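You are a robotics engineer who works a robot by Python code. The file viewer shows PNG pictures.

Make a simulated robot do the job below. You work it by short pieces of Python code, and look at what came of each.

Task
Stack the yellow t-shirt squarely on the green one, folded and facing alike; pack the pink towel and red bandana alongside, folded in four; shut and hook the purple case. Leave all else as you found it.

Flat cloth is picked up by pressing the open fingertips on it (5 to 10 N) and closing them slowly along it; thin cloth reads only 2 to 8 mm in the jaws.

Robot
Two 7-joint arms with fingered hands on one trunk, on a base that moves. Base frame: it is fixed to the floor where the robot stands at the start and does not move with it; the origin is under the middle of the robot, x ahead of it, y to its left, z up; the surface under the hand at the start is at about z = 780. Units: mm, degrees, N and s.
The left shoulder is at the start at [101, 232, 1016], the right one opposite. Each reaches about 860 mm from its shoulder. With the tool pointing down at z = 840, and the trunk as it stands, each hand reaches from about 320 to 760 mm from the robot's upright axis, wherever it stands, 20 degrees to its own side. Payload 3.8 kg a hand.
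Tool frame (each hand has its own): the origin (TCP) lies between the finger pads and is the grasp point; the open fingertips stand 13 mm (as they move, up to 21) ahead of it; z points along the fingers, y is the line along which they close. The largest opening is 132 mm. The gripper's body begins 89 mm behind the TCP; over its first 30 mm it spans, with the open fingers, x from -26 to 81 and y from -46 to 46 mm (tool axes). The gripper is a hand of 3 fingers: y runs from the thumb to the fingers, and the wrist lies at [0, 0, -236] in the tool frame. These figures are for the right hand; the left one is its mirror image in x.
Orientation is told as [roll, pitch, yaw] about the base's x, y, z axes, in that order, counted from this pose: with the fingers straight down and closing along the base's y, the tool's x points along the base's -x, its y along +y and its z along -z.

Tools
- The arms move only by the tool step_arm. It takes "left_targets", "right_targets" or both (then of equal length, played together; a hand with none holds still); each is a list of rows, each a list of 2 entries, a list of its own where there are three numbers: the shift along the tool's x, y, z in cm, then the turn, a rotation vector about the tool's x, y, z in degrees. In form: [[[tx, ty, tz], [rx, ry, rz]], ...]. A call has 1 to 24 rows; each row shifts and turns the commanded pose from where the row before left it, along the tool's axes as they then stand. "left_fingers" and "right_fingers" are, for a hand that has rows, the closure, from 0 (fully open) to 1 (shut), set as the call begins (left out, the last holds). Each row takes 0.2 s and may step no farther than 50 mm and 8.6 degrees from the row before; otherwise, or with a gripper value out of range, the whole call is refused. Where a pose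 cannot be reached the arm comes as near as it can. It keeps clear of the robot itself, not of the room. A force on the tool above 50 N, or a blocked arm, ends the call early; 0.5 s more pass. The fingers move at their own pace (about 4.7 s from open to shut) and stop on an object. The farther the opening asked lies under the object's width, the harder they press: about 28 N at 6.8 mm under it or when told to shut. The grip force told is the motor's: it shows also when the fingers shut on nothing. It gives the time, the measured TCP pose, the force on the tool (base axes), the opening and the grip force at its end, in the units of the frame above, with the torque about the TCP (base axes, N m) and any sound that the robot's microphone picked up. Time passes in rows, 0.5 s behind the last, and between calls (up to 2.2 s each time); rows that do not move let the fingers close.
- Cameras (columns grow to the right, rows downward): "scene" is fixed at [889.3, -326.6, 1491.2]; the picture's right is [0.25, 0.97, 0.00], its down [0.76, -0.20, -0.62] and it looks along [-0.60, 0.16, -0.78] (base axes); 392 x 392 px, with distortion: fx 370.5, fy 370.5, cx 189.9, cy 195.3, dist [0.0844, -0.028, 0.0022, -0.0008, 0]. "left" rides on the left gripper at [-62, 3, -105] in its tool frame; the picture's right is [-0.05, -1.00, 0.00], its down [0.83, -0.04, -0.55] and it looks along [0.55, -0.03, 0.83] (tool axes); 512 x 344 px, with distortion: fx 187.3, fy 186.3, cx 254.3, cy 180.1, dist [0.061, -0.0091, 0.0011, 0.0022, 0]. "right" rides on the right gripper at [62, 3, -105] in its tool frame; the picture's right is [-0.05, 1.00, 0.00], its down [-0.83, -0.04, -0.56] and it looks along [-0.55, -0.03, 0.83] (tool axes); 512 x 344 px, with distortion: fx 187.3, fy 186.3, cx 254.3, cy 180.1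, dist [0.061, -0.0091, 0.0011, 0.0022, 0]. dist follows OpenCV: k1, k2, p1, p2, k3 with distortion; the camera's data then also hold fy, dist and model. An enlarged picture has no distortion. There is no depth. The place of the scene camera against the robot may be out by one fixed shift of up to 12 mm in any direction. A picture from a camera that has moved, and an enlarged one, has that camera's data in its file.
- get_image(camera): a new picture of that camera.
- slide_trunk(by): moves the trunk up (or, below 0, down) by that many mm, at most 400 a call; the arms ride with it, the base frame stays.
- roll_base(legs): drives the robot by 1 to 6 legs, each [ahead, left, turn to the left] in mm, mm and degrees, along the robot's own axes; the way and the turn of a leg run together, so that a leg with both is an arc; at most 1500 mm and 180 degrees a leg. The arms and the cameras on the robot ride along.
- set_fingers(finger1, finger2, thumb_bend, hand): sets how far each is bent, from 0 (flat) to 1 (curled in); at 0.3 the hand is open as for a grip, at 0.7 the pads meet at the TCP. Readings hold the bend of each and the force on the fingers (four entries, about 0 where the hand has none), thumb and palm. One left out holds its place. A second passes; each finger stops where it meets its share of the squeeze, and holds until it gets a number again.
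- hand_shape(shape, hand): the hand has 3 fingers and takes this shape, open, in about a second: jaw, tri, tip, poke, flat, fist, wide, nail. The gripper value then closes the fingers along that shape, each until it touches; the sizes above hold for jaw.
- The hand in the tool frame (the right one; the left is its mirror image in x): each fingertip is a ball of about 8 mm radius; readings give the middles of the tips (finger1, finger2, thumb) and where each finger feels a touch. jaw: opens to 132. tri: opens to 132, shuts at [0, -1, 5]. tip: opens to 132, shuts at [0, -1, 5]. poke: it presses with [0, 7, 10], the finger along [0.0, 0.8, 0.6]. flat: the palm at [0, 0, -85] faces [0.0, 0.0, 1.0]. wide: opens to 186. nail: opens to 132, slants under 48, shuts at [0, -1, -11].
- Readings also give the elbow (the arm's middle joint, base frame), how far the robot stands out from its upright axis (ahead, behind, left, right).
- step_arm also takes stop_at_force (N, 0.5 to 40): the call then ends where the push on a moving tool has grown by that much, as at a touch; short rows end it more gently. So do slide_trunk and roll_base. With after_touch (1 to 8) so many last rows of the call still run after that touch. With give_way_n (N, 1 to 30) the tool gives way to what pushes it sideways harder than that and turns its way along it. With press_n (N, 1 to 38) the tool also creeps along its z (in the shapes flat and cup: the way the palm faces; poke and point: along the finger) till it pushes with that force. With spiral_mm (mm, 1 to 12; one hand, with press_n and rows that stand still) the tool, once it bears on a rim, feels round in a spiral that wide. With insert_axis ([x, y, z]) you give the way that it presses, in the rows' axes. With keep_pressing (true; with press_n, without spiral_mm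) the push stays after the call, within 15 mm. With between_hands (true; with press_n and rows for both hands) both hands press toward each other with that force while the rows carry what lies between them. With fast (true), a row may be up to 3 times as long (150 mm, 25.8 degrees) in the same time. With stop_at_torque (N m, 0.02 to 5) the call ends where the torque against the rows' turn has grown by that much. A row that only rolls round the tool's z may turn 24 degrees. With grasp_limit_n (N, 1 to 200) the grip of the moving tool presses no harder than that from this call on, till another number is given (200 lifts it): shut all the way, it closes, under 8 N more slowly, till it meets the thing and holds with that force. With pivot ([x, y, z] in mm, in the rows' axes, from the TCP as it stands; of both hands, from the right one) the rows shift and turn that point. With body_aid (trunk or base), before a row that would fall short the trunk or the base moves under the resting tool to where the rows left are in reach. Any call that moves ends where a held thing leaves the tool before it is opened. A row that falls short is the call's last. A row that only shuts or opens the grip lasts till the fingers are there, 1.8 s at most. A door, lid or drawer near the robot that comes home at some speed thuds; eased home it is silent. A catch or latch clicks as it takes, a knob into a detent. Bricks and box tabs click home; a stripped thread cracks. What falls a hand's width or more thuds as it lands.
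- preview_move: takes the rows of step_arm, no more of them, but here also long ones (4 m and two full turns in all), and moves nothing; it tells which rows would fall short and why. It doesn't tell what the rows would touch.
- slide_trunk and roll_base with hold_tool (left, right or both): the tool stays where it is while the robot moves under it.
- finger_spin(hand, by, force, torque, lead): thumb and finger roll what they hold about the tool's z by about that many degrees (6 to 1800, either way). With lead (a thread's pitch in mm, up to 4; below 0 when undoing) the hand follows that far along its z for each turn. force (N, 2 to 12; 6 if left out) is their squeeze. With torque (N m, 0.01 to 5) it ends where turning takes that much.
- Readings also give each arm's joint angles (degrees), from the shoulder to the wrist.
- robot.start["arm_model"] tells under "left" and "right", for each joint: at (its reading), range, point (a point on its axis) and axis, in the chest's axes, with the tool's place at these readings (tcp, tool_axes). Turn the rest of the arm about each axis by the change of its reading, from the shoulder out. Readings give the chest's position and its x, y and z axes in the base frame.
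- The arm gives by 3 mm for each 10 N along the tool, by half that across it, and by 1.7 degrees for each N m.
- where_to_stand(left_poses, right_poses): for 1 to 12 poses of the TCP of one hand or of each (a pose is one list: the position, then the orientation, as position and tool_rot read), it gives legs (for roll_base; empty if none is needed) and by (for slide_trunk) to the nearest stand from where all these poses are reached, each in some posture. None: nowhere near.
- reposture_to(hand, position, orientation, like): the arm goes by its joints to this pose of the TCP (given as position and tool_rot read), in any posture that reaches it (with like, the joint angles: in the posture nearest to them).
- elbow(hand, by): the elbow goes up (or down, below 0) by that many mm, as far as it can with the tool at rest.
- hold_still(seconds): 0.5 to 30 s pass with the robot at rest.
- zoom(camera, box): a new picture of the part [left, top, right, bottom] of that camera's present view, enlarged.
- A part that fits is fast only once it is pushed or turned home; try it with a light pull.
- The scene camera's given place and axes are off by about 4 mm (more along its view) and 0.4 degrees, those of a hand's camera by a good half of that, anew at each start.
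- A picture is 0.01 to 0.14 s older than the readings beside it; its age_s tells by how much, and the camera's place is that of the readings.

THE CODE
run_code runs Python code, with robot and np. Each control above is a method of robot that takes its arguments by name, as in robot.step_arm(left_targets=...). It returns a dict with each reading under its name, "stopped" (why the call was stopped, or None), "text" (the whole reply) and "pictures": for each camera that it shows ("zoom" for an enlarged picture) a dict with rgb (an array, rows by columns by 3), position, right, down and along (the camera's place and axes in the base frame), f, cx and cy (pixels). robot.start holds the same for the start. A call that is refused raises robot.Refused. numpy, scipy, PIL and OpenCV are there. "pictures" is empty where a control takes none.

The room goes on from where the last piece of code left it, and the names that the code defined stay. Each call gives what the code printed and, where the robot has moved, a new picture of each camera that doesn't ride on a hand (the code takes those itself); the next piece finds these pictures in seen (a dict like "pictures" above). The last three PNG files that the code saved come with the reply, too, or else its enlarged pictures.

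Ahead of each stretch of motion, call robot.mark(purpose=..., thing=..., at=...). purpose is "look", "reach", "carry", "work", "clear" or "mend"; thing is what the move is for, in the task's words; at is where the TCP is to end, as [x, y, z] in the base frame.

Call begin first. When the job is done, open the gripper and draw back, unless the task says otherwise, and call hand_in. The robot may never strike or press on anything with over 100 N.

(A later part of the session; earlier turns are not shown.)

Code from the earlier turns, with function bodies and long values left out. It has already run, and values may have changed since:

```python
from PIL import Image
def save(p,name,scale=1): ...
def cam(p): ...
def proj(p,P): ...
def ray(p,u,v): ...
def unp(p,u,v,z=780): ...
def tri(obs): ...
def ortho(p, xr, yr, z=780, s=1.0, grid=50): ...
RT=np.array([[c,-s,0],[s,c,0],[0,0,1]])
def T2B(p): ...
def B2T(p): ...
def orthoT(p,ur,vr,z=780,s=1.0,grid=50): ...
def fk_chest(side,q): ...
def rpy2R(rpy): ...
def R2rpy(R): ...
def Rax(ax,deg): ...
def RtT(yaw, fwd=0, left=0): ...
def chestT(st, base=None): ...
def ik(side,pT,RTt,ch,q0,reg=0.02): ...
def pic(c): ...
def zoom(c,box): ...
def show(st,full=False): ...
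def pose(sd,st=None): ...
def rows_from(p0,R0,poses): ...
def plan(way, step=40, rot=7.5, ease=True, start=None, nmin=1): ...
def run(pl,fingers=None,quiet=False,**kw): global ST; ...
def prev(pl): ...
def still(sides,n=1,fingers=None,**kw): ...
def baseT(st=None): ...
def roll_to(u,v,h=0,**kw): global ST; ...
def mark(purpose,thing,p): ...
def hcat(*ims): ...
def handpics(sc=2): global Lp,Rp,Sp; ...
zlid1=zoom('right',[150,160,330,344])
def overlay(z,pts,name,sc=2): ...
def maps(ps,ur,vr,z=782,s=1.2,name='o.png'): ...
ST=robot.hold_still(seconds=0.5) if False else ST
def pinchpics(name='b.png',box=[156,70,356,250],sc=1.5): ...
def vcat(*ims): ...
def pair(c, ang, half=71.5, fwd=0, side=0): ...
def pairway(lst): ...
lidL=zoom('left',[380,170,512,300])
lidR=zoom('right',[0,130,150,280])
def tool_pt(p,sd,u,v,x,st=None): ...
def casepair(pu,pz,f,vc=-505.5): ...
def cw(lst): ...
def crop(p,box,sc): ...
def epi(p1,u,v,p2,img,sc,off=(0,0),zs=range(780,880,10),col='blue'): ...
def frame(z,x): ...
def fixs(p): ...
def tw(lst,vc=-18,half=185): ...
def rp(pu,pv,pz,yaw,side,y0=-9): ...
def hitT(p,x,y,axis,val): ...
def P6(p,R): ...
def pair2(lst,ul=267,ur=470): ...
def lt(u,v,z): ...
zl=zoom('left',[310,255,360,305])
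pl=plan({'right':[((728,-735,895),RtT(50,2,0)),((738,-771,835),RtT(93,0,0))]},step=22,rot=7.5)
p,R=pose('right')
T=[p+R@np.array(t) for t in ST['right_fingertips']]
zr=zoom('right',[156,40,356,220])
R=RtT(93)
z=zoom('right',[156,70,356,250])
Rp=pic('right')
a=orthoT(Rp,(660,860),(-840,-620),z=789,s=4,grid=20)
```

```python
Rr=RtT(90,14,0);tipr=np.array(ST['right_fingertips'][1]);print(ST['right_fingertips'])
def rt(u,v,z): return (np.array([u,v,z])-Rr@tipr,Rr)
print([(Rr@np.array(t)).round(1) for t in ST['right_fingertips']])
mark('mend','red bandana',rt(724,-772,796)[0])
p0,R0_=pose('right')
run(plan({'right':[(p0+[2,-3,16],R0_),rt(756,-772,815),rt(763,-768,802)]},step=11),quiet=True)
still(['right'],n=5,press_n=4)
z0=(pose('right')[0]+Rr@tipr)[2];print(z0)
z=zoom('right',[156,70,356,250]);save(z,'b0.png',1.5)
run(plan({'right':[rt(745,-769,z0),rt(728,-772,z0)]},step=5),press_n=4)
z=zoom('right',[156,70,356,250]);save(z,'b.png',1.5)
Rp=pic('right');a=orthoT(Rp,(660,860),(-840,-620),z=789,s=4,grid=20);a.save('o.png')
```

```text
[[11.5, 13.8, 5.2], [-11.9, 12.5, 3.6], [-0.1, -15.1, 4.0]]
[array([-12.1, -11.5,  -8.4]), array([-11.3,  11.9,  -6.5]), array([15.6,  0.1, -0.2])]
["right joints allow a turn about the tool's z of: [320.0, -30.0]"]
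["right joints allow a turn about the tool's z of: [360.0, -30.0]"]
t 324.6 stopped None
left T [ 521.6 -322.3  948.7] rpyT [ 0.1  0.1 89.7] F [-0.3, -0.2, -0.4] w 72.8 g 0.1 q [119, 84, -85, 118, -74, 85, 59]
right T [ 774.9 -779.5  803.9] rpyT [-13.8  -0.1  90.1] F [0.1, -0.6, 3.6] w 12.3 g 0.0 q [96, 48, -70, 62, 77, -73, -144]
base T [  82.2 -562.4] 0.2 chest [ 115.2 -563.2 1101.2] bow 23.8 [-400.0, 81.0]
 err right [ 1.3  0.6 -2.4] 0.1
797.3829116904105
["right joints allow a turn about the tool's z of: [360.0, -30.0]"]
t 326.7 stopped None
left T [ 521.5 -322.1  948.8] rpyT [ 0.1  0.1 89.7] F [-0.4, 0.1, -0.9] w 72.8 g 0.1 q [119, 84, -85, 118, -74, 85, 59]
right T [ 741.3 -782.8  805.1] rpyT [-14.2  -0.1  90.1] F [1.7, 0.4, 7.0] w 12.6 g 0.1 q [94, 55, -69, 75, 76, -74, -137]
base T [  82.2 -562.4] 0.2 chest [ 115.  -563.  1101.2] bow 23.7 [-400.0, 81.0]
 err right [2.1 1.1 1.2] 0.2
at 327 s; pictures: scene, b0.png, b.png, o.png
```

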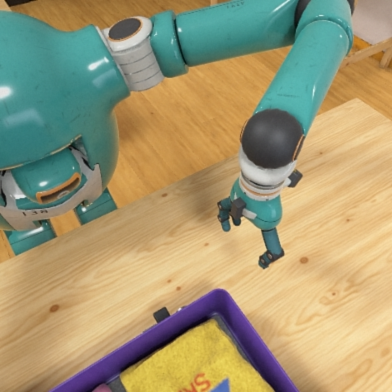

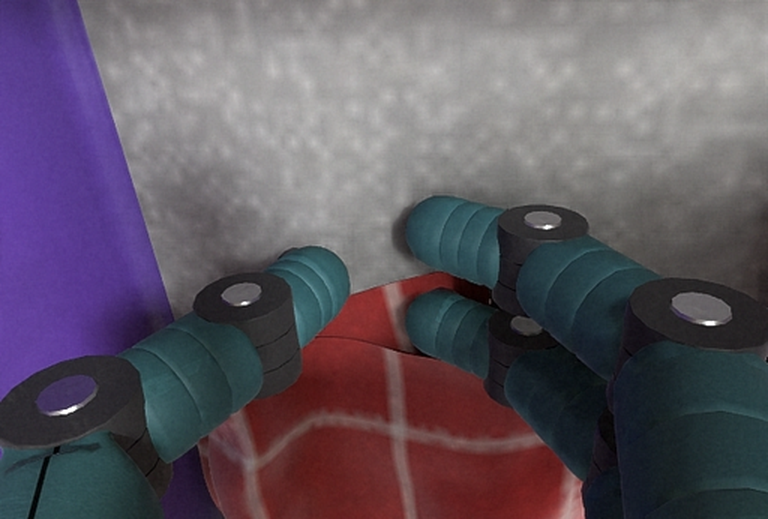

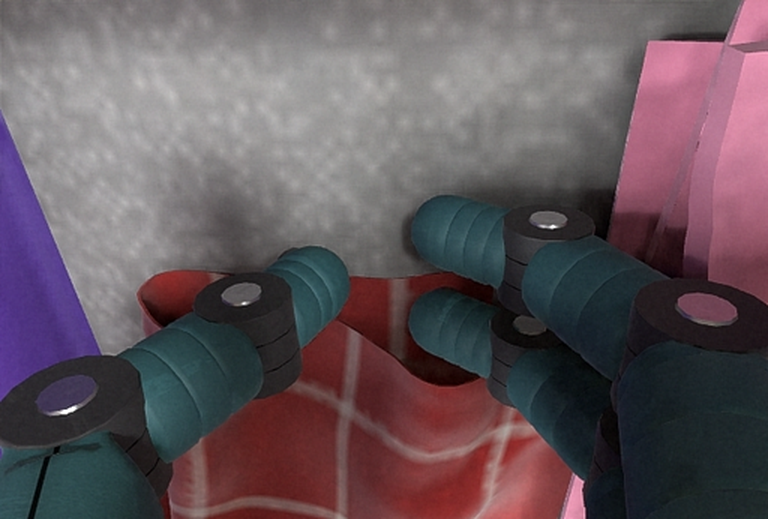

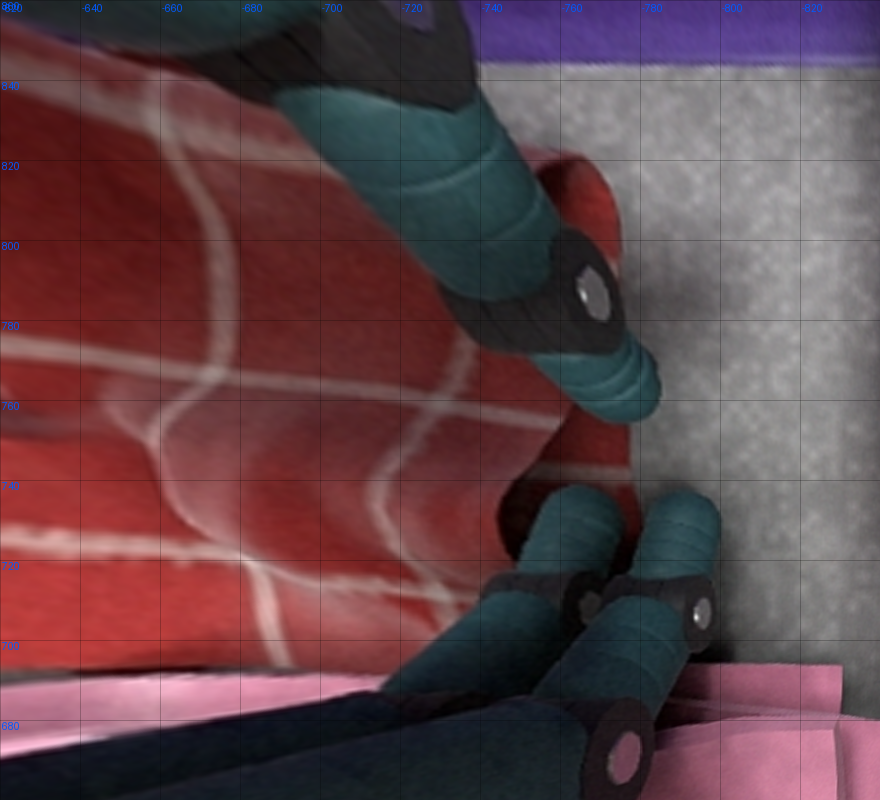

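```python
z0=(pose('right')[0]+Rr@tipr)[2]
run(plan({'right':[rt(729,-750,z0)]},step=5),press_n=4)
z=zoom('right',[156,70,356,250]);save(z,'b0.png',1.5)
p0,R=pose('right')
mark('clear','red bandana',(735,-790,890))
run(plan({'right':[(p0+[0,-1,8],R),(p0+[0,-14,22],R),((738,-788,860),RtT(88,8,0)),((735,-790,890),RtT(85,4,0))]},step=16))
Rp=pic('right');save(Rp,'r.png',2)
a=orthoT(Rp,(660,860),(-840,-620),z=791,s=4,grid=20);a.save('o.png')
```

```text
["right joints allow a turn about the tool's z of: [360.0, -40.0]"]
t 328.3 stopped None
left T [ 521.2 -322.4  948.9] rpyT [ 0.1  0.1 89.7] F [-0.2, 0.2, -0.6] w 72.8 g 0.0 q [119, 84, -85, 118, -74, 85, 59]
right T [ 738.1 -764.3  806.5] rpyT [-13.9   0.1  90. ] F [0.1, -1.3, 5.3] w 11.5 g 0.1 q [95, 53, -70, 76, 75, -75, -135]
base T [  82.2 -562.4] 0.2 chest [ 115.  -563.2 1101.1] bow 23.7 [-400.0, 81.0]
 err right [-2.2 -2.4  1.4] 0.1
["right joints allow a turn about the tool's z of: [310.0, -30.0]"]
t 330.2 stopped None
left T [ 521.5 -322.4  948.7] rpyT [ 0.1  0.1 89.7] F [-0.1, -0.1, -0.6] w 72.8 g 0.1 q [119, 84, -85, 118, -74, 85, 59]
right T [ 734.3 -788.7  887.3] rpyT [-4.1  0.  84.9] F [0.1, -0.1, 0.0] w 11.5 g 0.0 q [103, 52, -66, 64, 85, -90, -140]
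base T [  82.2 -562.4] 0.2 chest [ 115.4 -563.1 1101.1] bow 23.8 [-400.0, 81.0]
 err right [-0.7  1.3 -2.7] 0.4
at 330 s; pictures: scene, b0.png, r.png, o.png
```

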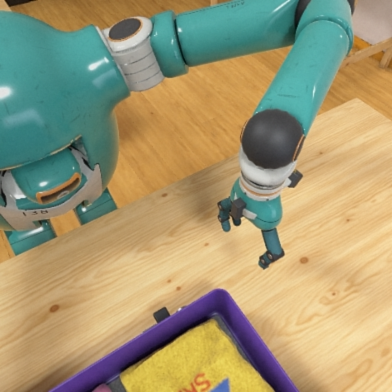

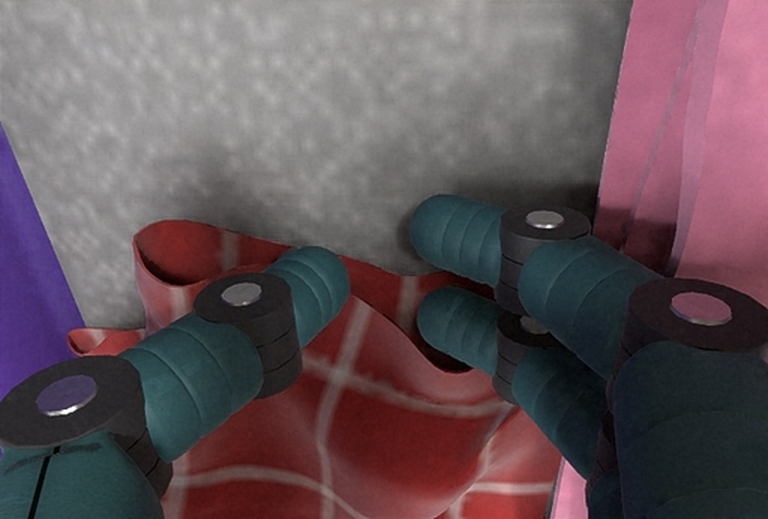

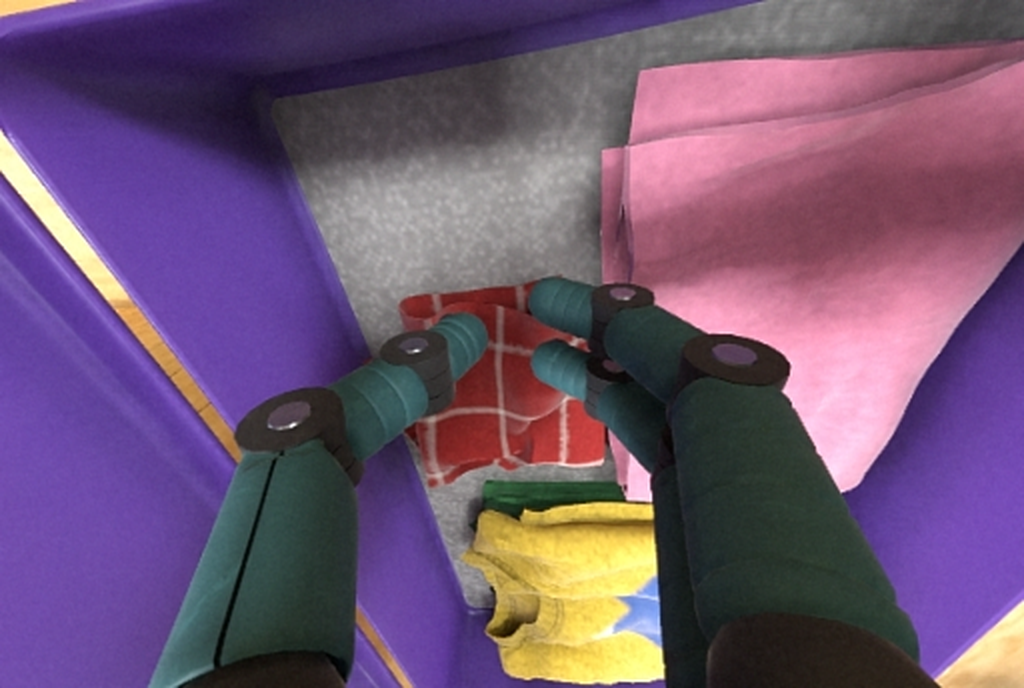

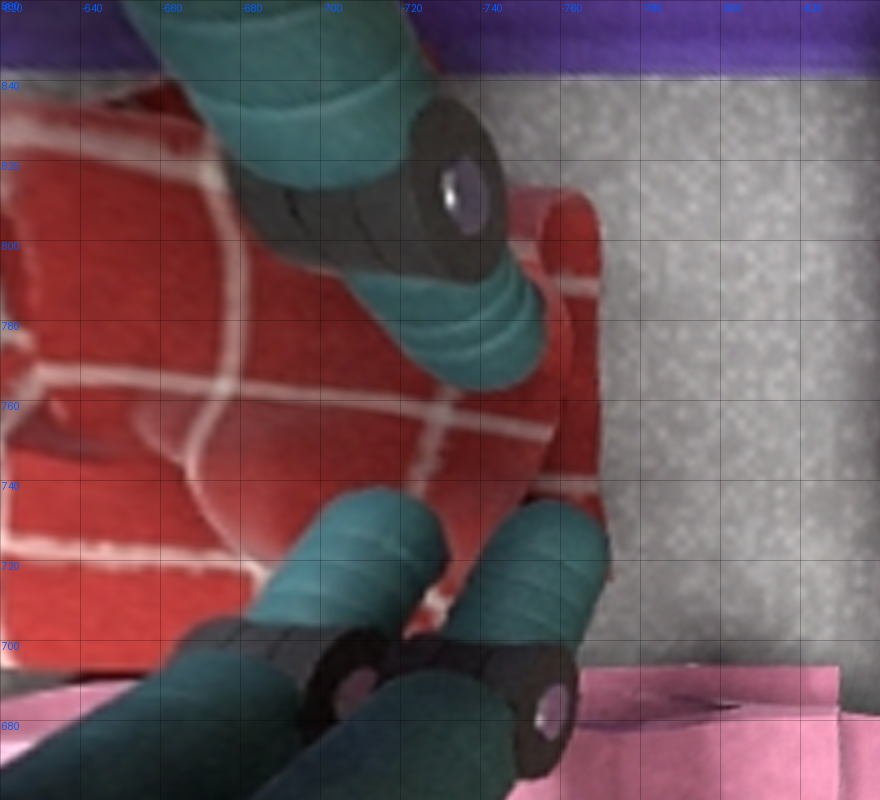

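```python
for n in ['lidL','lidR','L4','R4','zlid1','L2','R2','L3','R3','L1','R1']:
    p=globals()[n];print(n,B2T(np.array(p['position'],float)).round(),(RT.T@np.array(p['along'])).round(2),p['rgb'].shape)
ims=[Image.fromarray(globals()[n]['rgb']).resize((700,int(700*globals()[n]['rgb'].shape[0]/globals()[n]['rgb'].shape[1]))) for n in ['lidL','lidR','L4','R4']]
vcat(hcat(ims[0],ims[1]),hcat(ims[2],ims[3])).save('o.png')
save(zlid1,'b.png',1.5)
```

```text
lidL [ 556. -380. 1258.] [ 0.36 -0.56 -0.74] (346, 512, 3)
lidR [ 551. -645. 1259.] [ 0.39  0.54 -0.74] (346, 512, 3)
L4 [ 556. -380. 1258.] [ 0.36 -0.56 -0.75] (344, 512, 3)
R4 [ 551. -645. 1259.] [ 0.39  0.54 -0.74] (344, 512, 3)
zlid1 [ 715. -282. 1285.] [ 0.67 -0.55 -0.5 ] (346, 512, 3)
L2 [ 553.  -63. 1180.] [-0.55 -0.03 -0.83] (344, 512, 3)
Traceback (most recent call last):
  File "code148", line 2, in <module>
    p=globals()[n];print(n,B2T(np.array(p['position'],float)).round(),(RT.T@np.array(p['along'])).round(2),p['rgb'].shape)
                                        ~^^^^^^^^^^^^
IndexError: only integers, slices (`:`), ellipsis (`...`), numpy.newaxis (`None`) and integer or boolean arrays are valid indices
at 330 s; pictures: none, as the robot has not moved
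```

```python
ims=[Image.fromarray(globals()[n]['rgb']).resize((760,int(760*globals()[n]['rgb'].shape[0]/globals()[n]['rgb'].shape[1])),Image.LANCZOS) for n in ['lidL','lidR','L4','R4']]
vcat(hcat(ims[0],ims[1]),hcat(ims[2],ims[3])).save('o.png')
save(zlid1,'b.png',1.5)
for n in ['L0','R0','L1','R1','L3','R3','zL4','zR4','zR5','Rcase','Rtow']:
    p=globals()[n]
    if isinstance(p,dict): print(n,B2T(np.array(p['position'],float)).round(),(RT.T@np.array(p['along'])).round(2),p['rgb'].shape)
```

```text
L0 [ 495.  -73. 1080.] [-0.54  0.14 -0.83] (344, 512, 3)
R0 [ 190. -340. 1082.] [ 0.52 -0.19 -0.83] (344, 512, 3)
L1 [ 496.  -74. 1179.] [-0.54  0.14 -0.83] (344, 512, 3)
R1 [ 191. -340. 1181.] [ 0.52 -0.19 -0.83] (344, 512, 3)
L3 [721. 102. 984.] [ 0.03 -0.56 -0.83] (344, 512, 3)
R3 [ 671. -274. 1004.] [-0.03 -0.56 -0.83] (344, 512, 3)
zL4 [ 556. -380. 1258.] [ 0.36 -0.56 -0.74] (346, 512, 3)
zR4 [ 551. -645. 1259.] [ 0.39  0.54 -0.74] (346, 512, 3)
zR5 [ 603.  -91. 1064.] [ 0.03  0.55 -0.83] (346, 512, 3)
Rcase [ 559. -834. 1227.] [ 0.55  0.17 -0.82] (344, 512, 3)
Rtow [ 539. -648. 1079.] [ 0.55 -0.03 -0.83] (344, 512, 3)
at 330 s; pictures: o.png, b.png
```

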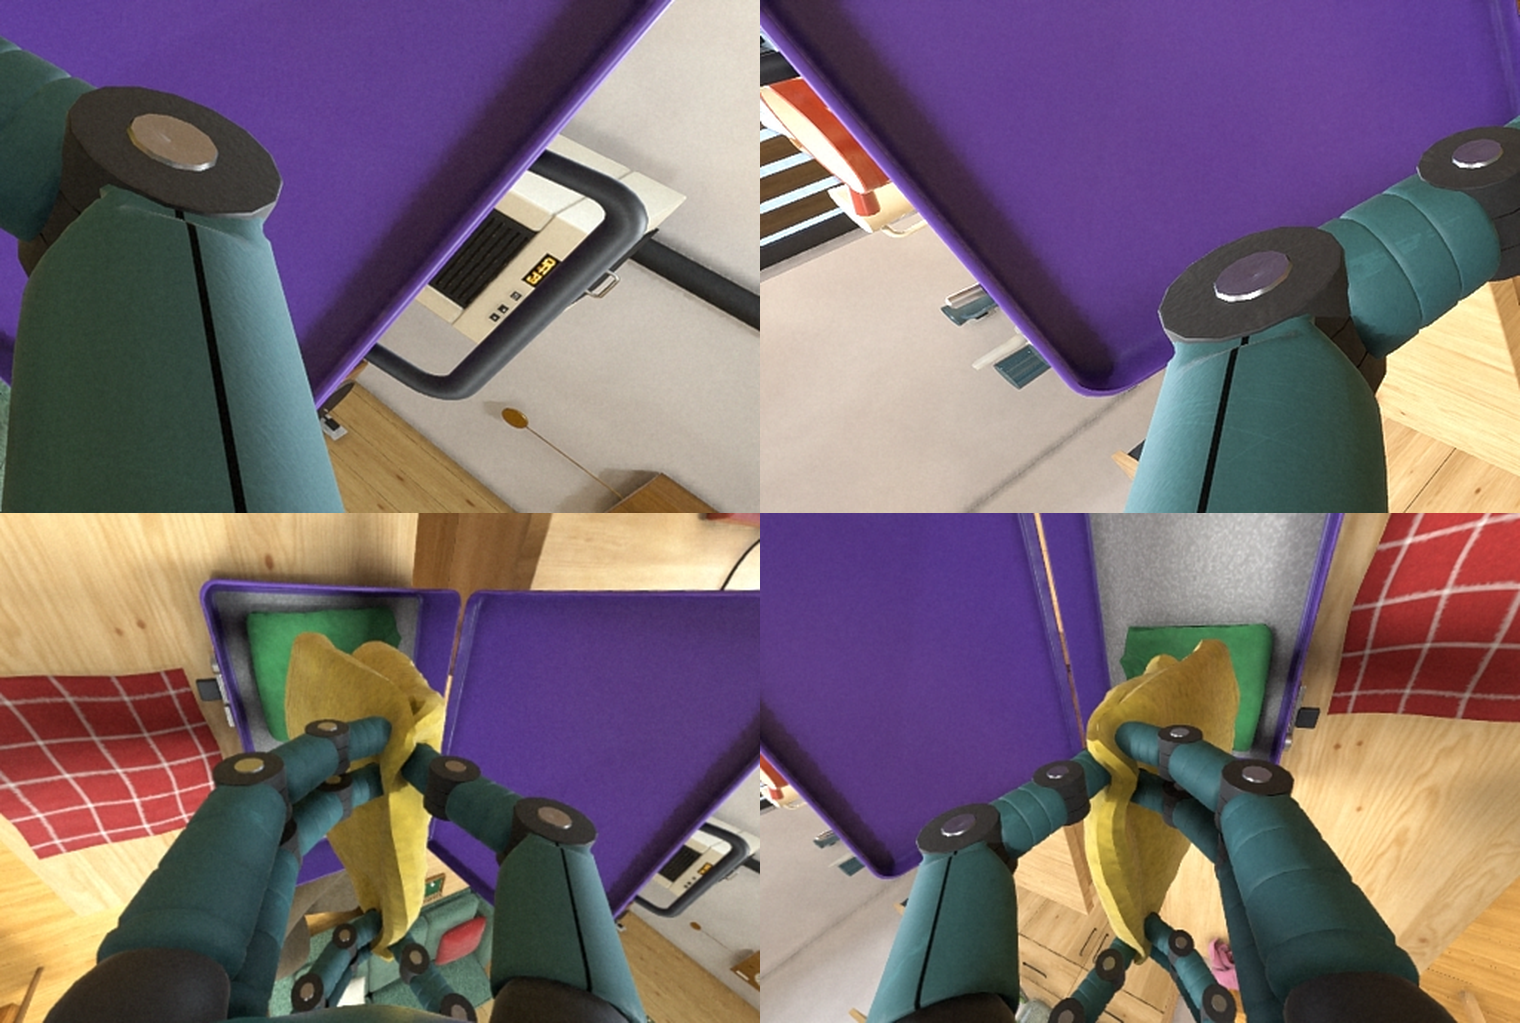

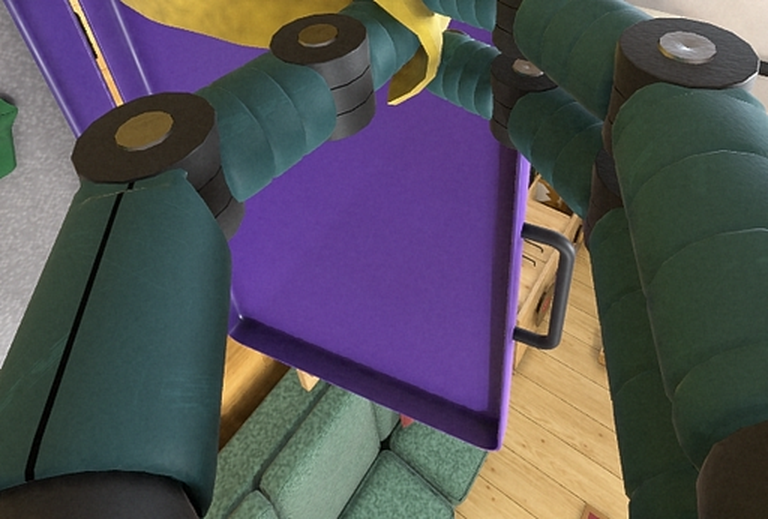

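```python
s=760/512
def triT(l):
    r=tri(l)
    return (B2T(r[0]).round(),np.round(r[1],1)) if isinstance(r,tuple) else B2T(r).round()
print('hL',triT([(lidL,629/s,213/s),(zlid1,565/1.5,243/1.5)]))
print('hR',triT([(lidL,450/s,388/s),(zlid1,551/1.5,343/1.5)]))
print('front right corner',hitT(zlid1,499/1.5,449/1.5,1,-875).round())
print('rear right corner',hitT(zlid1,229/1.5,335/1.5,1,-875).round())
print('front left corner',hitT(lidR,(1080-760)/s,398/s,1,-383).round())
for v in (-440,-450,-460,-470): print('peg',hitT(lidR,(948-760)/s,303/s,1,v).round(),hitT(lidR,(985-760)/s,288/s,1,v).round())
# front edge line from two cameras
def plane(p,a,b):
    c=B2T(np.array(p['position'],float));d1=hitT(p,*a,2,0)-c;d2=hitT(p,*b,2,0)-c;n=np.cross(d1,d2);n/=np.linalg.norm(n);return n,n@c
pls=[plane(lidL,(673/s,0),(320/s,405/s)),plane(zlid1,(528/1.5,160/1.5),(502/1.5,440/1.5)),plane(lidR,(0,25/s),((1070-760)/s,385/s))]
for n,d in pls: print(n.round(3),round(d))
crop(lidR,(100,170,190,270)) if False else None
Image.fromarray(lidR['rgb']).crop((100,170,220,280)).resize((840,770),Image.LANCZOS).save('b.png')
```

```text
hL (array([ 941., -575., 1222.]), array([3.3, 3.3]))
hR (array([ 935., -680., 1223.]), array([2.2, 2.2]))
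front right corner [ 922. -875. 1190.]
rear right corner [ 852. -875.  881.]
front left corner [ 938. -383. 1194.]
peg [ 986. -440. 1200.] [ 981. -440. 1187.]
peg [ 965. -450. 1203.] [ 960. -450. 1191.]
peg [ 944. -460. 1206.] [ 939. -460. 1194.]
peg [ 923. -470. 1209.] [ 918. -470. 1198.]
[-0.156  0.004 -0.988] -1331
[-0.377  0.013 -0.926] -1463
[0.166 0.001 0.986] 1333
at 330 s; pictures: b.png
```

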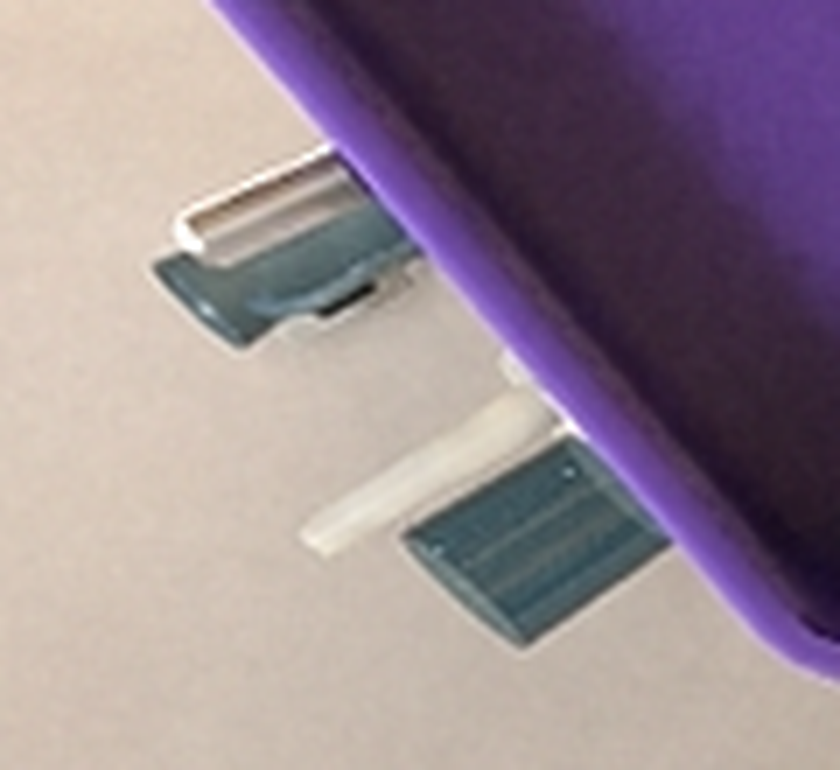

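```python
H=np.array([857.,882.]);rb=349.
def bar(a): return np.array([H[0]-rb*np.cos(np.radians(a)),H[1]+rb*np.sin(np.radians(a))])
def lidpose(a,th,v=-652,yaw=90,depth=10):
    R=RtT(yaw,90-th,0);b=bar(a);return (np.array([b[0],v,b[1]])+depth*R[:,2],R)
for base in [None,(95,-500,0)]:
  for yaw in (90,-90):
    ch=chestT(ST,base);q=np.array(ST['right_joint angles']);print(base,yaw)
    if yaw<0: q[6]+=180
    for p,R in [((700,-740,1020),RtT(yaw,20)),((760,-690,1150),RtT(yaw,45)),((850,-655,1262),RtT(yaw,63))]+[lidpose(a,th,yaw=yaw) for a,th in [(103,27),(90,36),(75,42),(60,45),(45,47),(30,50),(15,52),(0,52)]]:
        q,e,r,P=ik('right',p,R,ch,q);print('  ',np.round(p),q.round(),round(e),round(r),P[3].round())
print(ST['stands out'] if 'stands out' in ST else [ (k,ST[k]) for k in ST if 'stand' in k])
print(lidL['f'],zlid1['f'])
```

```text
None 90
   [ 700 -740 1020] [ 111.   61.  -61.   90.   82.  -93. -126.] 0 0 [ 436. -962. 1161.]
   [ 760 -690 1150] [ 121.   56.  -61.   88.   65.  -88. -123.] 0 0 [ 445. -925. 1205.]
   [ 850 -655 1262] [ 130.   44.  -64.   63.   53.  -73. -131.] 0 0 [ 456. -852. 1238.]
   [ 944. -652. 1218.] [ 133.   21.  -63.   11.   59.  -51. -155.] 2 0 [ 458. -722. 1224.]
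   [ 865. -652. 1225.] [ 141.   18.  -58.    3.   61.  -69. -163.] 16 5 [ 433. -696. 1263.]
   [ 774. -652. 1212.] [ 145.   17.  -53.    3.   58.  -88. -162.] 41 14 [ 417. -688. 1285.]
   [ 690. -652. 1177.] [ 146.   14.  -44.    3.   50. -103. -160.] 73 24 [ 408. -676. 1290.]
   [ 617. -652. 1121.] [ 144.   10.  -32.    3.   37. -113. -156.] 109 35 [ 409. -658. 1275.]
   [ 561. -652. 1049.] [ 140.    3. -146.    3.  150. -114. -150.] 144 42 [ 432. -640. 1202.]
   [ 526. -652.  964.] [ 131.   -5. -146.    3.  146. -114. -142.] 160 49 [ 429. -615. 1137.]
   [ 514. -652.  874.] [ 119.  -13. -146.    3.  135. -107. -131.] 161 52 [ 409. -594. 1060.]
None -90
   [ 700 -740 1020] [111.  61. -61.  90.  82. -93.  54.] 0 0 [ 436. -962. 1161.]
   [ 760 -690 1150] [121.  56. -61.  88.  65. -88.  57.] 0 0 [ 445. -925. 1205.]
   [ 850 -655 1262] [130.  44. -64.  63.  53. -73.  49.] 0 0 [ 456. -852. 1238.]
   [ 944. -652. 1218.] [132.  21. -61.  11.  57. -51.  25.] 2 0 [ 458. -722. 1224.]
   [ 865. -652. 1225.] [141.  18. -56.   3.  59. -69.  17.] 16 5 [ 433. -697. 1264.]
   [ 774. -652. 1212.] [145.  17. -50.   3.  55. -88.  18.] 41 14 [ 417. -689. 1286.]
   [ 690. -652. 1177.] [ 146.   14.  -41.    3.   47. -103.   20.] 73 24 [ 408. -676. 1291.]
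   [ 617. -652. 1121.] [ 144.   10.  -30.    3.   35. -113.   24.] 109 35 [ 409. -659. 1276.]
   [ 561. -652. 1049.] [ 140.    3. -146.    3.  150. -114.   30.] 144 42 [ 432. -640. 1202.]
   [ 526. -652.  964.] [ 131.   -5. -146.    3.  146. -114.   38.] 160 49 [ 429. -615. 1137.]
   [ 514. -652.  874.] [ 119.  -13. -146.    3.  135. -107.   49.] 161 52 [ 409. -594. 1060.]
(95, -500, 0) 90
   [ 700 -740 1020] [ 107.   70.  -59.   95.   84.  -92. -131.] 0 0 [ 417. -944. 1161.]
   [ 760 -690 1150] [ 117.   65.  -57.   93.   68.  -87. -127.] 0 0 [ 432. -912. 1197.]
   [ 850 -655 1262] [ 126.   53.  -60.   72.   55.  -74. -133.] 0 0 [ 456. -845. 1228.]
   [ 944. -652. 1218.] [ 126.   38.  -62.   40.   55.  -58. -147.] 0 0 [ 482. -765. 1210.]
   [ 865. -652. 1225.] [ 127.   48.  -61.   61.   61.  -76. -140.] 0 0 [ 467. -817. 1225.]
   [ 774. -652. 1212.] [ 126.   58.  -59.   83.   67.  -89. -129.] 0 0 [ 446. -867. 1229.]
   [ 690. -652. 1177.] [ 123.   65.  -57.  105.   72.  -95. -116.] 0 0 [ 426. -907. 1222.]
   [ 617. -652. 1121.] [ 119.   71.  -56.  124.   76.  -97. -102.] 0 0 [ 409. -935. 1210.]
   [ 561. -652. 1049.] [113.  73. -57. 138.  75. -97. -90.] 0 0 [ 405. -948. 1189.]
   [ 526. -652.  964.] [  87.   58.  -40.  143.   63. -114.  -91.] 11 3 [ 434. -923. 1057.]
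   [ 514. -652.  874.] [  68.   50.  -43.  143.   40. -114.  -98.] 18 5 [ 402. -917.  958.]
(95, -500, 0) -90
   [ 700 -740 1020] [107.  70. -59.  95.  84. -92.  49.] 0 0 [ 417. -944. 1161.]
   [ 760 -690 1150] [117.  65. -57.  94.  68. -87.  53.] 0 0 [ 432. -912. 1197.]
   [ 850 -655 1262] [126.  53. -60.  72.  55. -74.  47.] 0 0 [ 456. -845. 1228.]
   [ 944. -652. 1218.] [126.  38. -62.  40.  55. -58.  33.] 0 0 [ 482. -765. 1210.]
   [ 865. -652. 1225.] [127.  48. -61.  61.  61. -76.  40.] 0 0 [ 467. -817. 1225.]
   [ 774. -652. 1212.] [126.  58. -59.  83.  67. -89.  51.] 0 0 [ 446. -867. 1229.]
   [ 690. -652. 1177.] [123.  65. -57. 105.  72. -95.  64.] 0 0 [ 426. -907. 1222.]
   [ 617. -652. 1121.] [119.  71. -56. 124.  76. -97.  78.] 0 0 [ 409. -935. 1210.]
   [ 561. -652. 1049.] [113.  73. -57. 138.  75. -97.  90.] 0 0 [ 405. -948. 1189.]
   [ 526. -652.  964.] [  87.   58.  -40.  143.   63. -114.   89.] 11 3 [ 434. -923. 1057.]
   [ 514. -652.  874.] [  68.   50.  -43.  143.   40. -114.   82.] 18 5 [ 402. -917.  958.]
[710.0, 280.0, 560.0, 440.0]
517.8 362.8
at 330 s; pictures: none, as the robot has not moved
```

```python
mark('reach','purple case',(850,-650,1265))
run(plan({'right':[((715,-795,960),RtT(88,10)),((690,-800,1040),RtT(90,22))]},step=32),fingers={'right':0.8},quiet=True)
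roll_to(92,-460,0)
handpics()
a=orthoT(Rp,(520,880),(-900,-380),z=797,s=2.2,grid=20);a.save('o.png')
```

```text
["right joints allow a turn about the tool's z of: [300.0, -40.0]"]
t 333.6 stopped None
left T [ 532.4 -221.5  948.5] rpyT [ 0.1  0.1 89.5] F [0.0, -0.3, -0.5] w 72.8 g 0.1 q [120, 84, -85, 118, -74, 85, 59]
right T [ 700.  -700.8 1040. ] rpyT [-21.8  -0.3  89.6] F [0.0, -0.1, 0.1] w 24.1 g 0.0 q [110, 71, -60, 94, 85, -92, -131]
base T [  88.5 -464.5] 0.0 chest [ 125.4 -461.  1100.4] bow 23.9 [-400.0, 82.0]
at 334 s; pictures: scene, l.png, r.png, o.png
```

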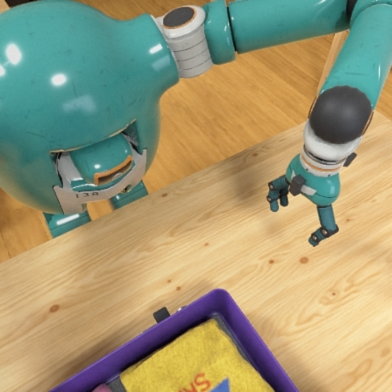

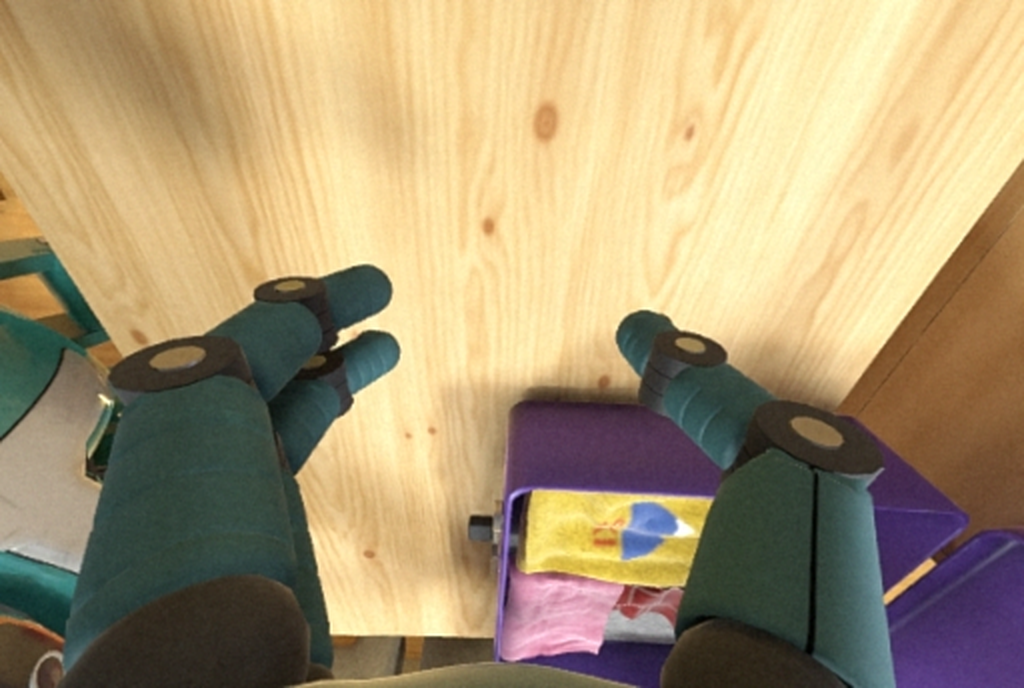

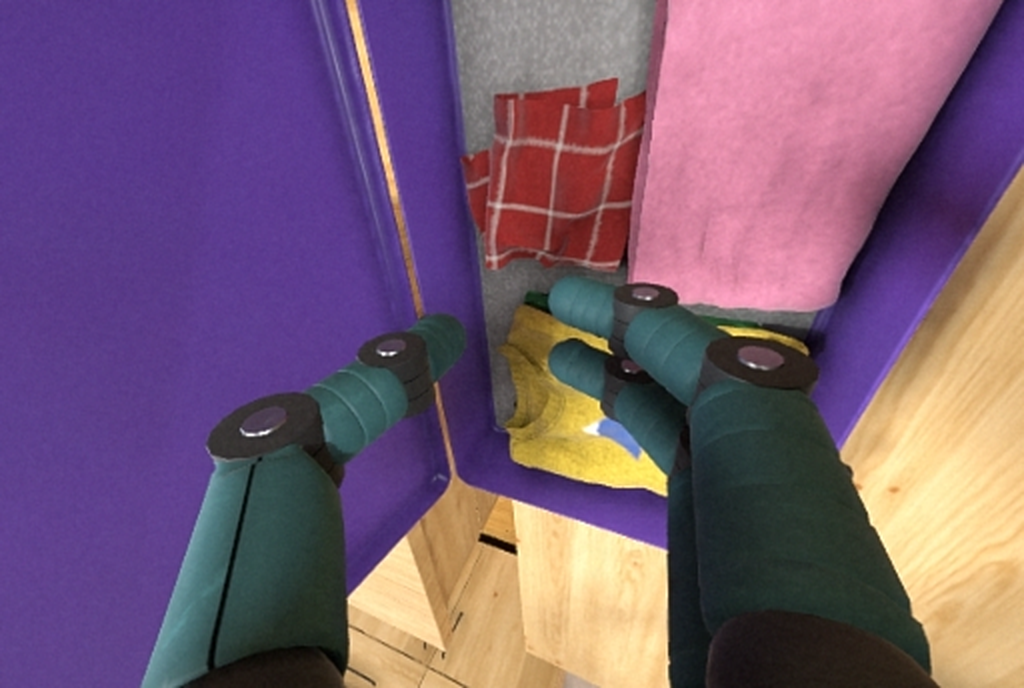

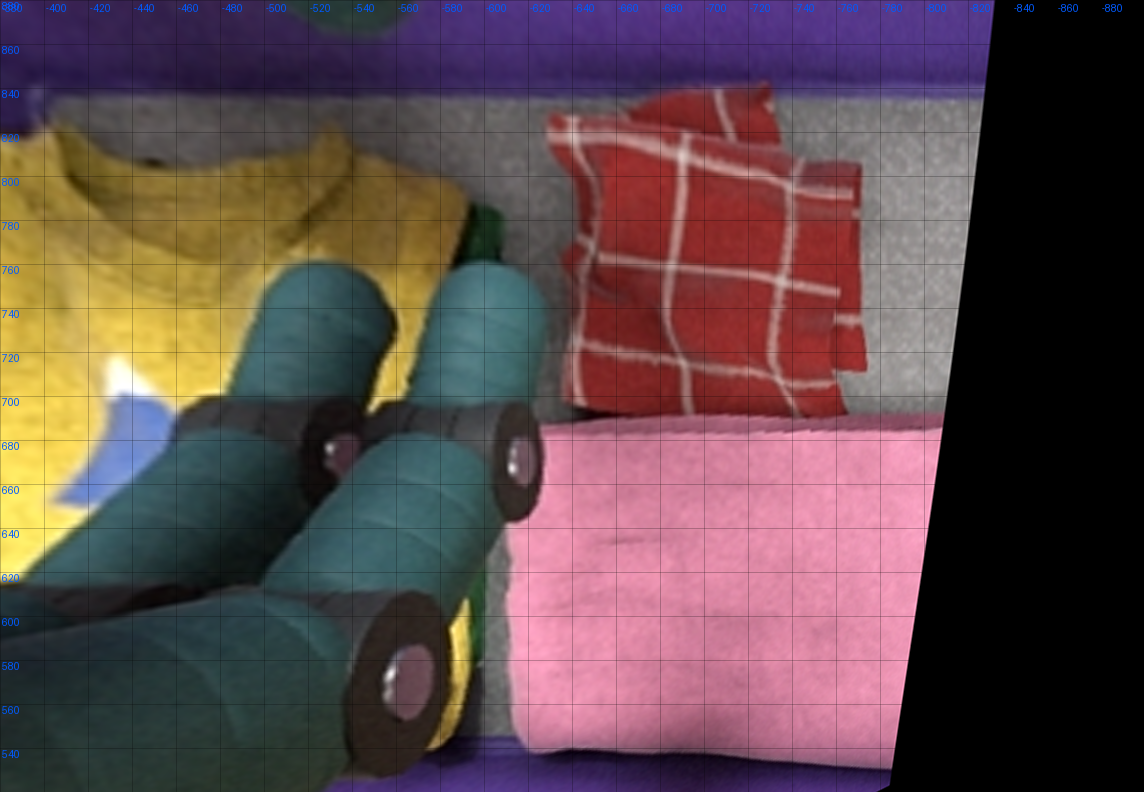

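```python
zr=zoom('right',[220,30,340,145]);save(zr,'b.png',1.8)
a=orthoT(zr,(660,860),(-800,-600),z=793,s=4,grid=20);a.save('o.png')
zl=zoom('left',[295,280,355,330]);save(zl,'l.png',1.5)
```

```text
at 334 s; pictures: b.png, o.png, l.png
```

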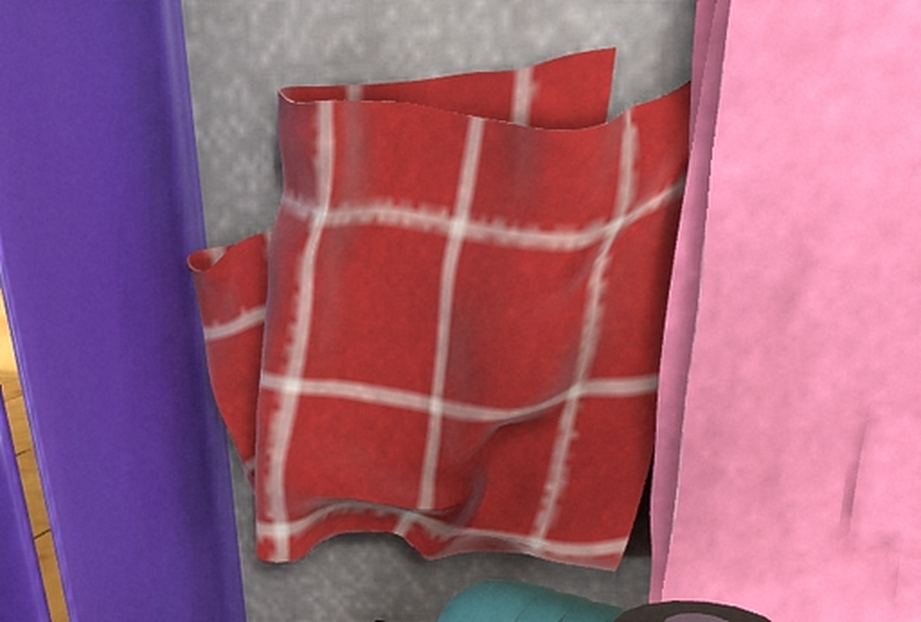

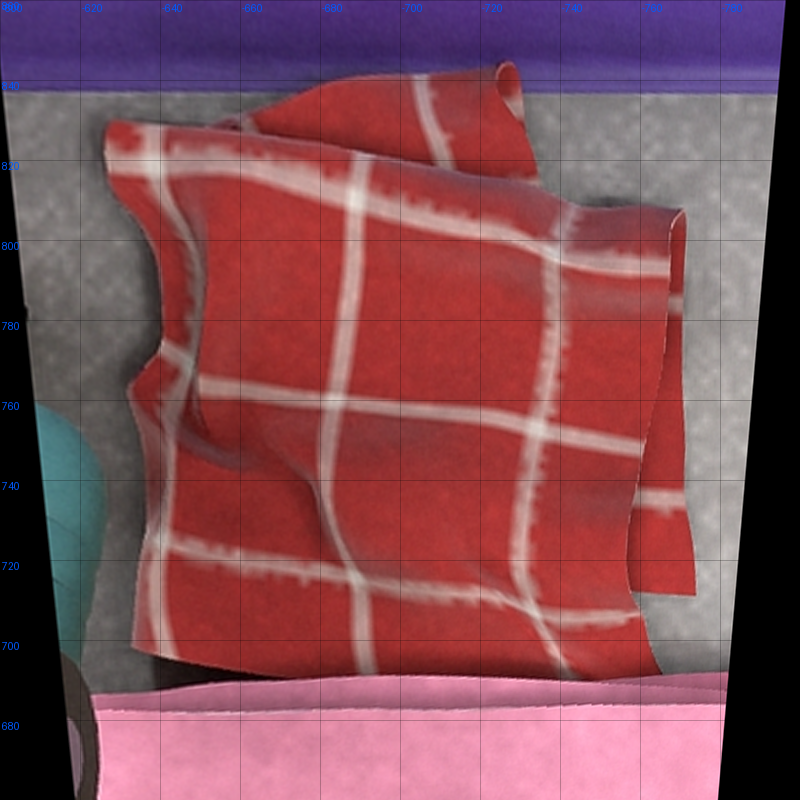

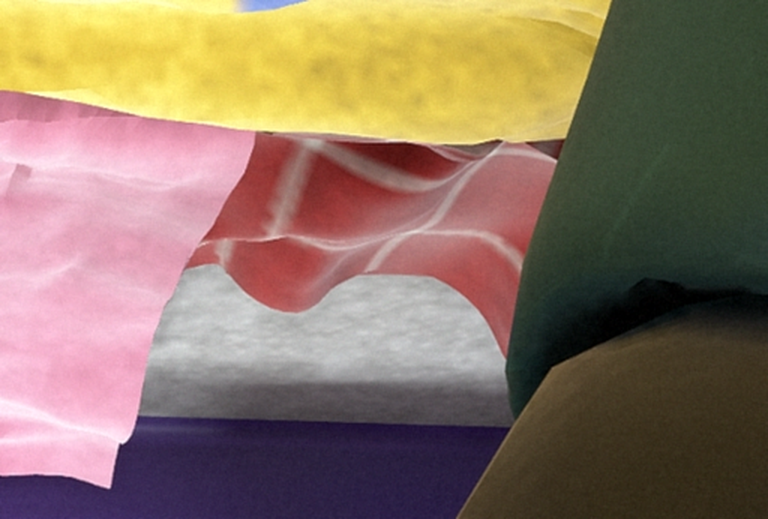

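```python
mark('reach','purple case',(855,-640,1266))
pl=plan({'right':[((755,-675,1160),RtT(90,42)),((855,-640,1266),RtT(90,59))]},step=36);prev(pl)
run(pl)
Rp=pic('right');save(Rp,'r.png',2);Rl1=Rp
zl1=zoom('right',[176,60,336,200]);save(zl1,'b.png',2)
```

```text
9 rows: every row is in reach
right fingertips at the last pose, as now bent (base frame): [[1002.0, -376.0, 1245.0], [996.0, -353.0, 1245.0], [1020.0, -358.0, 1283.0]]
["right joints allow a turn about the tool's z of: [360.0, -30.0]"]
t 335.9 stopped None
left T [ 532.5 -221.9  948.6] rpyT [ 0.1  0.1 89.4] F [-0.2, -0.1, -0.4] w 72.8 g 0.0 q [119, 84, -85, 118, -74, 85, 59]
right T [ 855.2 -640.2 1266.3] rpyT [-58.9  -0.2  90. ] F [0.2, 0.0, 0.1] w 24.4 g 0.1 q [128, 53, -59, 64, 59, -75, -140]
base T [  88.5 -464.3] 0.0 chest [ 125.1 -461.2 1101.3] bow 23.7 [-400.0, 82.0]
 err right [ 0.2 -0.2  0.3] 0.2
at 336 s; pictures: scene, r.png, b.png
```

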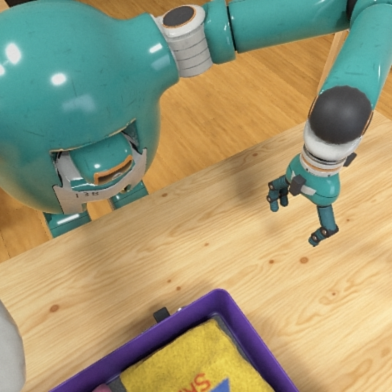

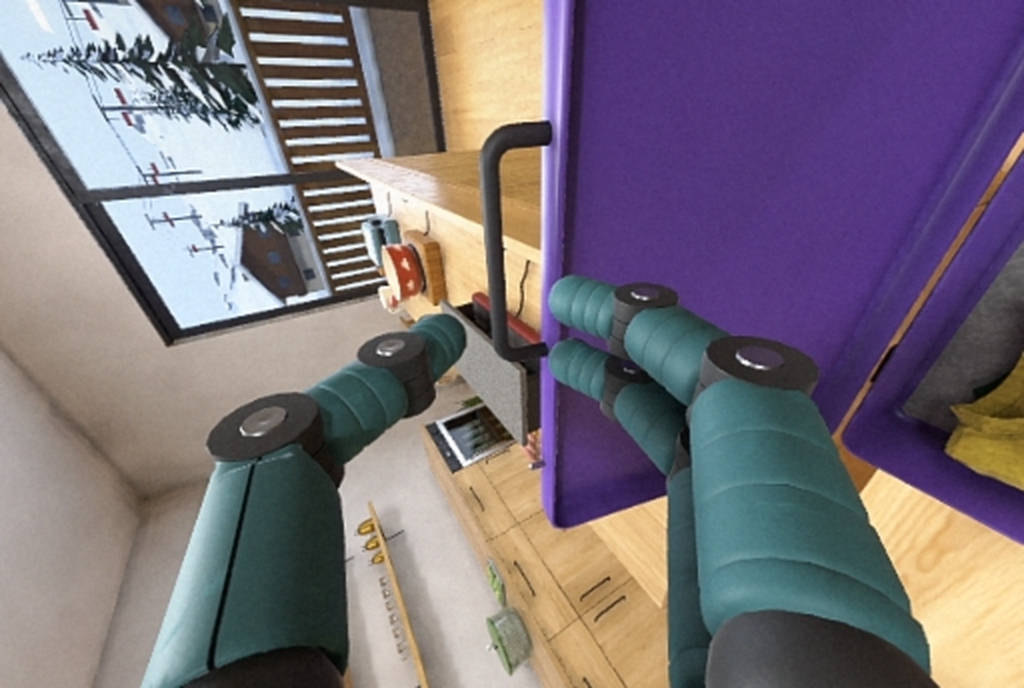

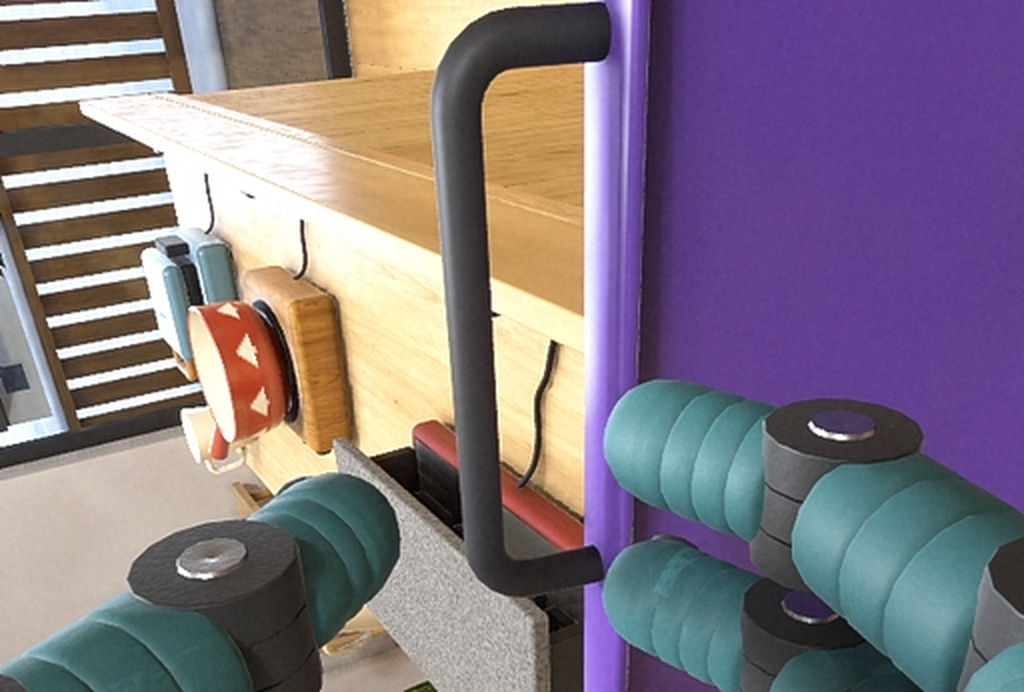

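```python
print('hR',triT([(zl1,457/2,38/2),(lidL,447/s,396/s),(zlid1,554/1.5,345/1.5)]))
print('hL',triT([(zl1,487/2,577/2),(lidL,640/s,208/s),(zlid1,569/1.5,240/1.5)]))
def pl2d(p,x,y):
    c=B2T(np.array(p['position'],float));d=hitT(p,x,y,2,0)-c;d=d[[0,2]];d/=np.linalg.norm(d);return c[[0,2]],d
def inter(l):
    A=np.zeros((2,2));b=np.zeros(2)
    for c,d in l:
        M=np.eye(2)-np.outer(d,d);A+=M;b+=M@c
    return np.linalg.solve(A,b).round(1)
def ang(p,x,y):
    c,d=pl2d(p,x,y);return c.round(1),round(np.degrees(np.arctan2(d[1],d[0])),2)
for nm,x in [('bar top',443),('bar bottom',491),('lid outer edge',585),('rim corner',628),('rim inner',645)]: print(nm,ang(zl1,x/2,300/2))
print('legs',ang(zl1,604/2,32/2),ang(zl1,599/2,565/2))
print('lidL rim',ang(lidL,500/s,203/s),'bar',ang(lidL,540/s,302/s))
for u in (925,935,945): print(u,hitT(zl1,457/2,38/2,0,u).round(1),hitT(zl1,487/2,577/2,0,u).round(1))
print('lid left-front corner',[hitT(Rl1,556/2,526/2,1,v).round() for v in (-380,-388)])
print('peg',[hitT(Rl1,535/2,464/2,1,v).round() for v in (-450,-460,-470)])
print('hinge',[hitT(Rl1,x/2,y/2,2,881).round() for x,y in [(1010,155),(885,365),(842,435)]])
zp=zoom('right',[246,205,296,275]);save(zp,'b.png',1.5)
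```

```text
hR (array([ 941., -692., 1223.]), array([1.6, 2.9, 1.5]))
hL (array([ 943., -573., 1223.]), array([0.2, 2.9, 2.7]))
bar top (array([ 764. , 1316.7]), np.float64(-26.36))
bar bottom (array([ 764. , 1316.7]), np.float64(-29.27))
lid outer edge (array([ 764. , 1316.7]), np.float64(-34.98))
rim corner (array([ 764. , 1316.7]), np.float64(-37.58))
rim inner (array([ 764. , 1316.7]), np.float64(-38.6))
legs (array([ 764. , 1316.7]), np.float64(-36.08)) (array([ 764. , 1316.7]), np.float64(-35.85))
lidL rim (array([ 555.9, 1258.3]), np.float64(-8.97)) bar (array([ 555.9, 1258.3]), np.float64(-4.93))
925 [ 925.  -693.3 1229.8] [ 925.  -586.  1232.1]
935 [ 935.  -692.7 1224.4] [ 935.  -578.7 1226.9]
945 [ 945.  -692.1 1219. ] [ 945.  -571.5 1221.6]
lid left-front corner [array([ 927., -380., 1189.]), array([ 923., -388., 1192.])]
peg [array([ 946., -450., 1197.]), array([ 939., -460., 1202.]), array([ 932., -470., 1207.])]
hinge [array([ 851., -650.,  881.]), array([ 847., -482.,  881.]), array([ 847., -393.,  881.])]
at 336 s; pictures: b.png
```

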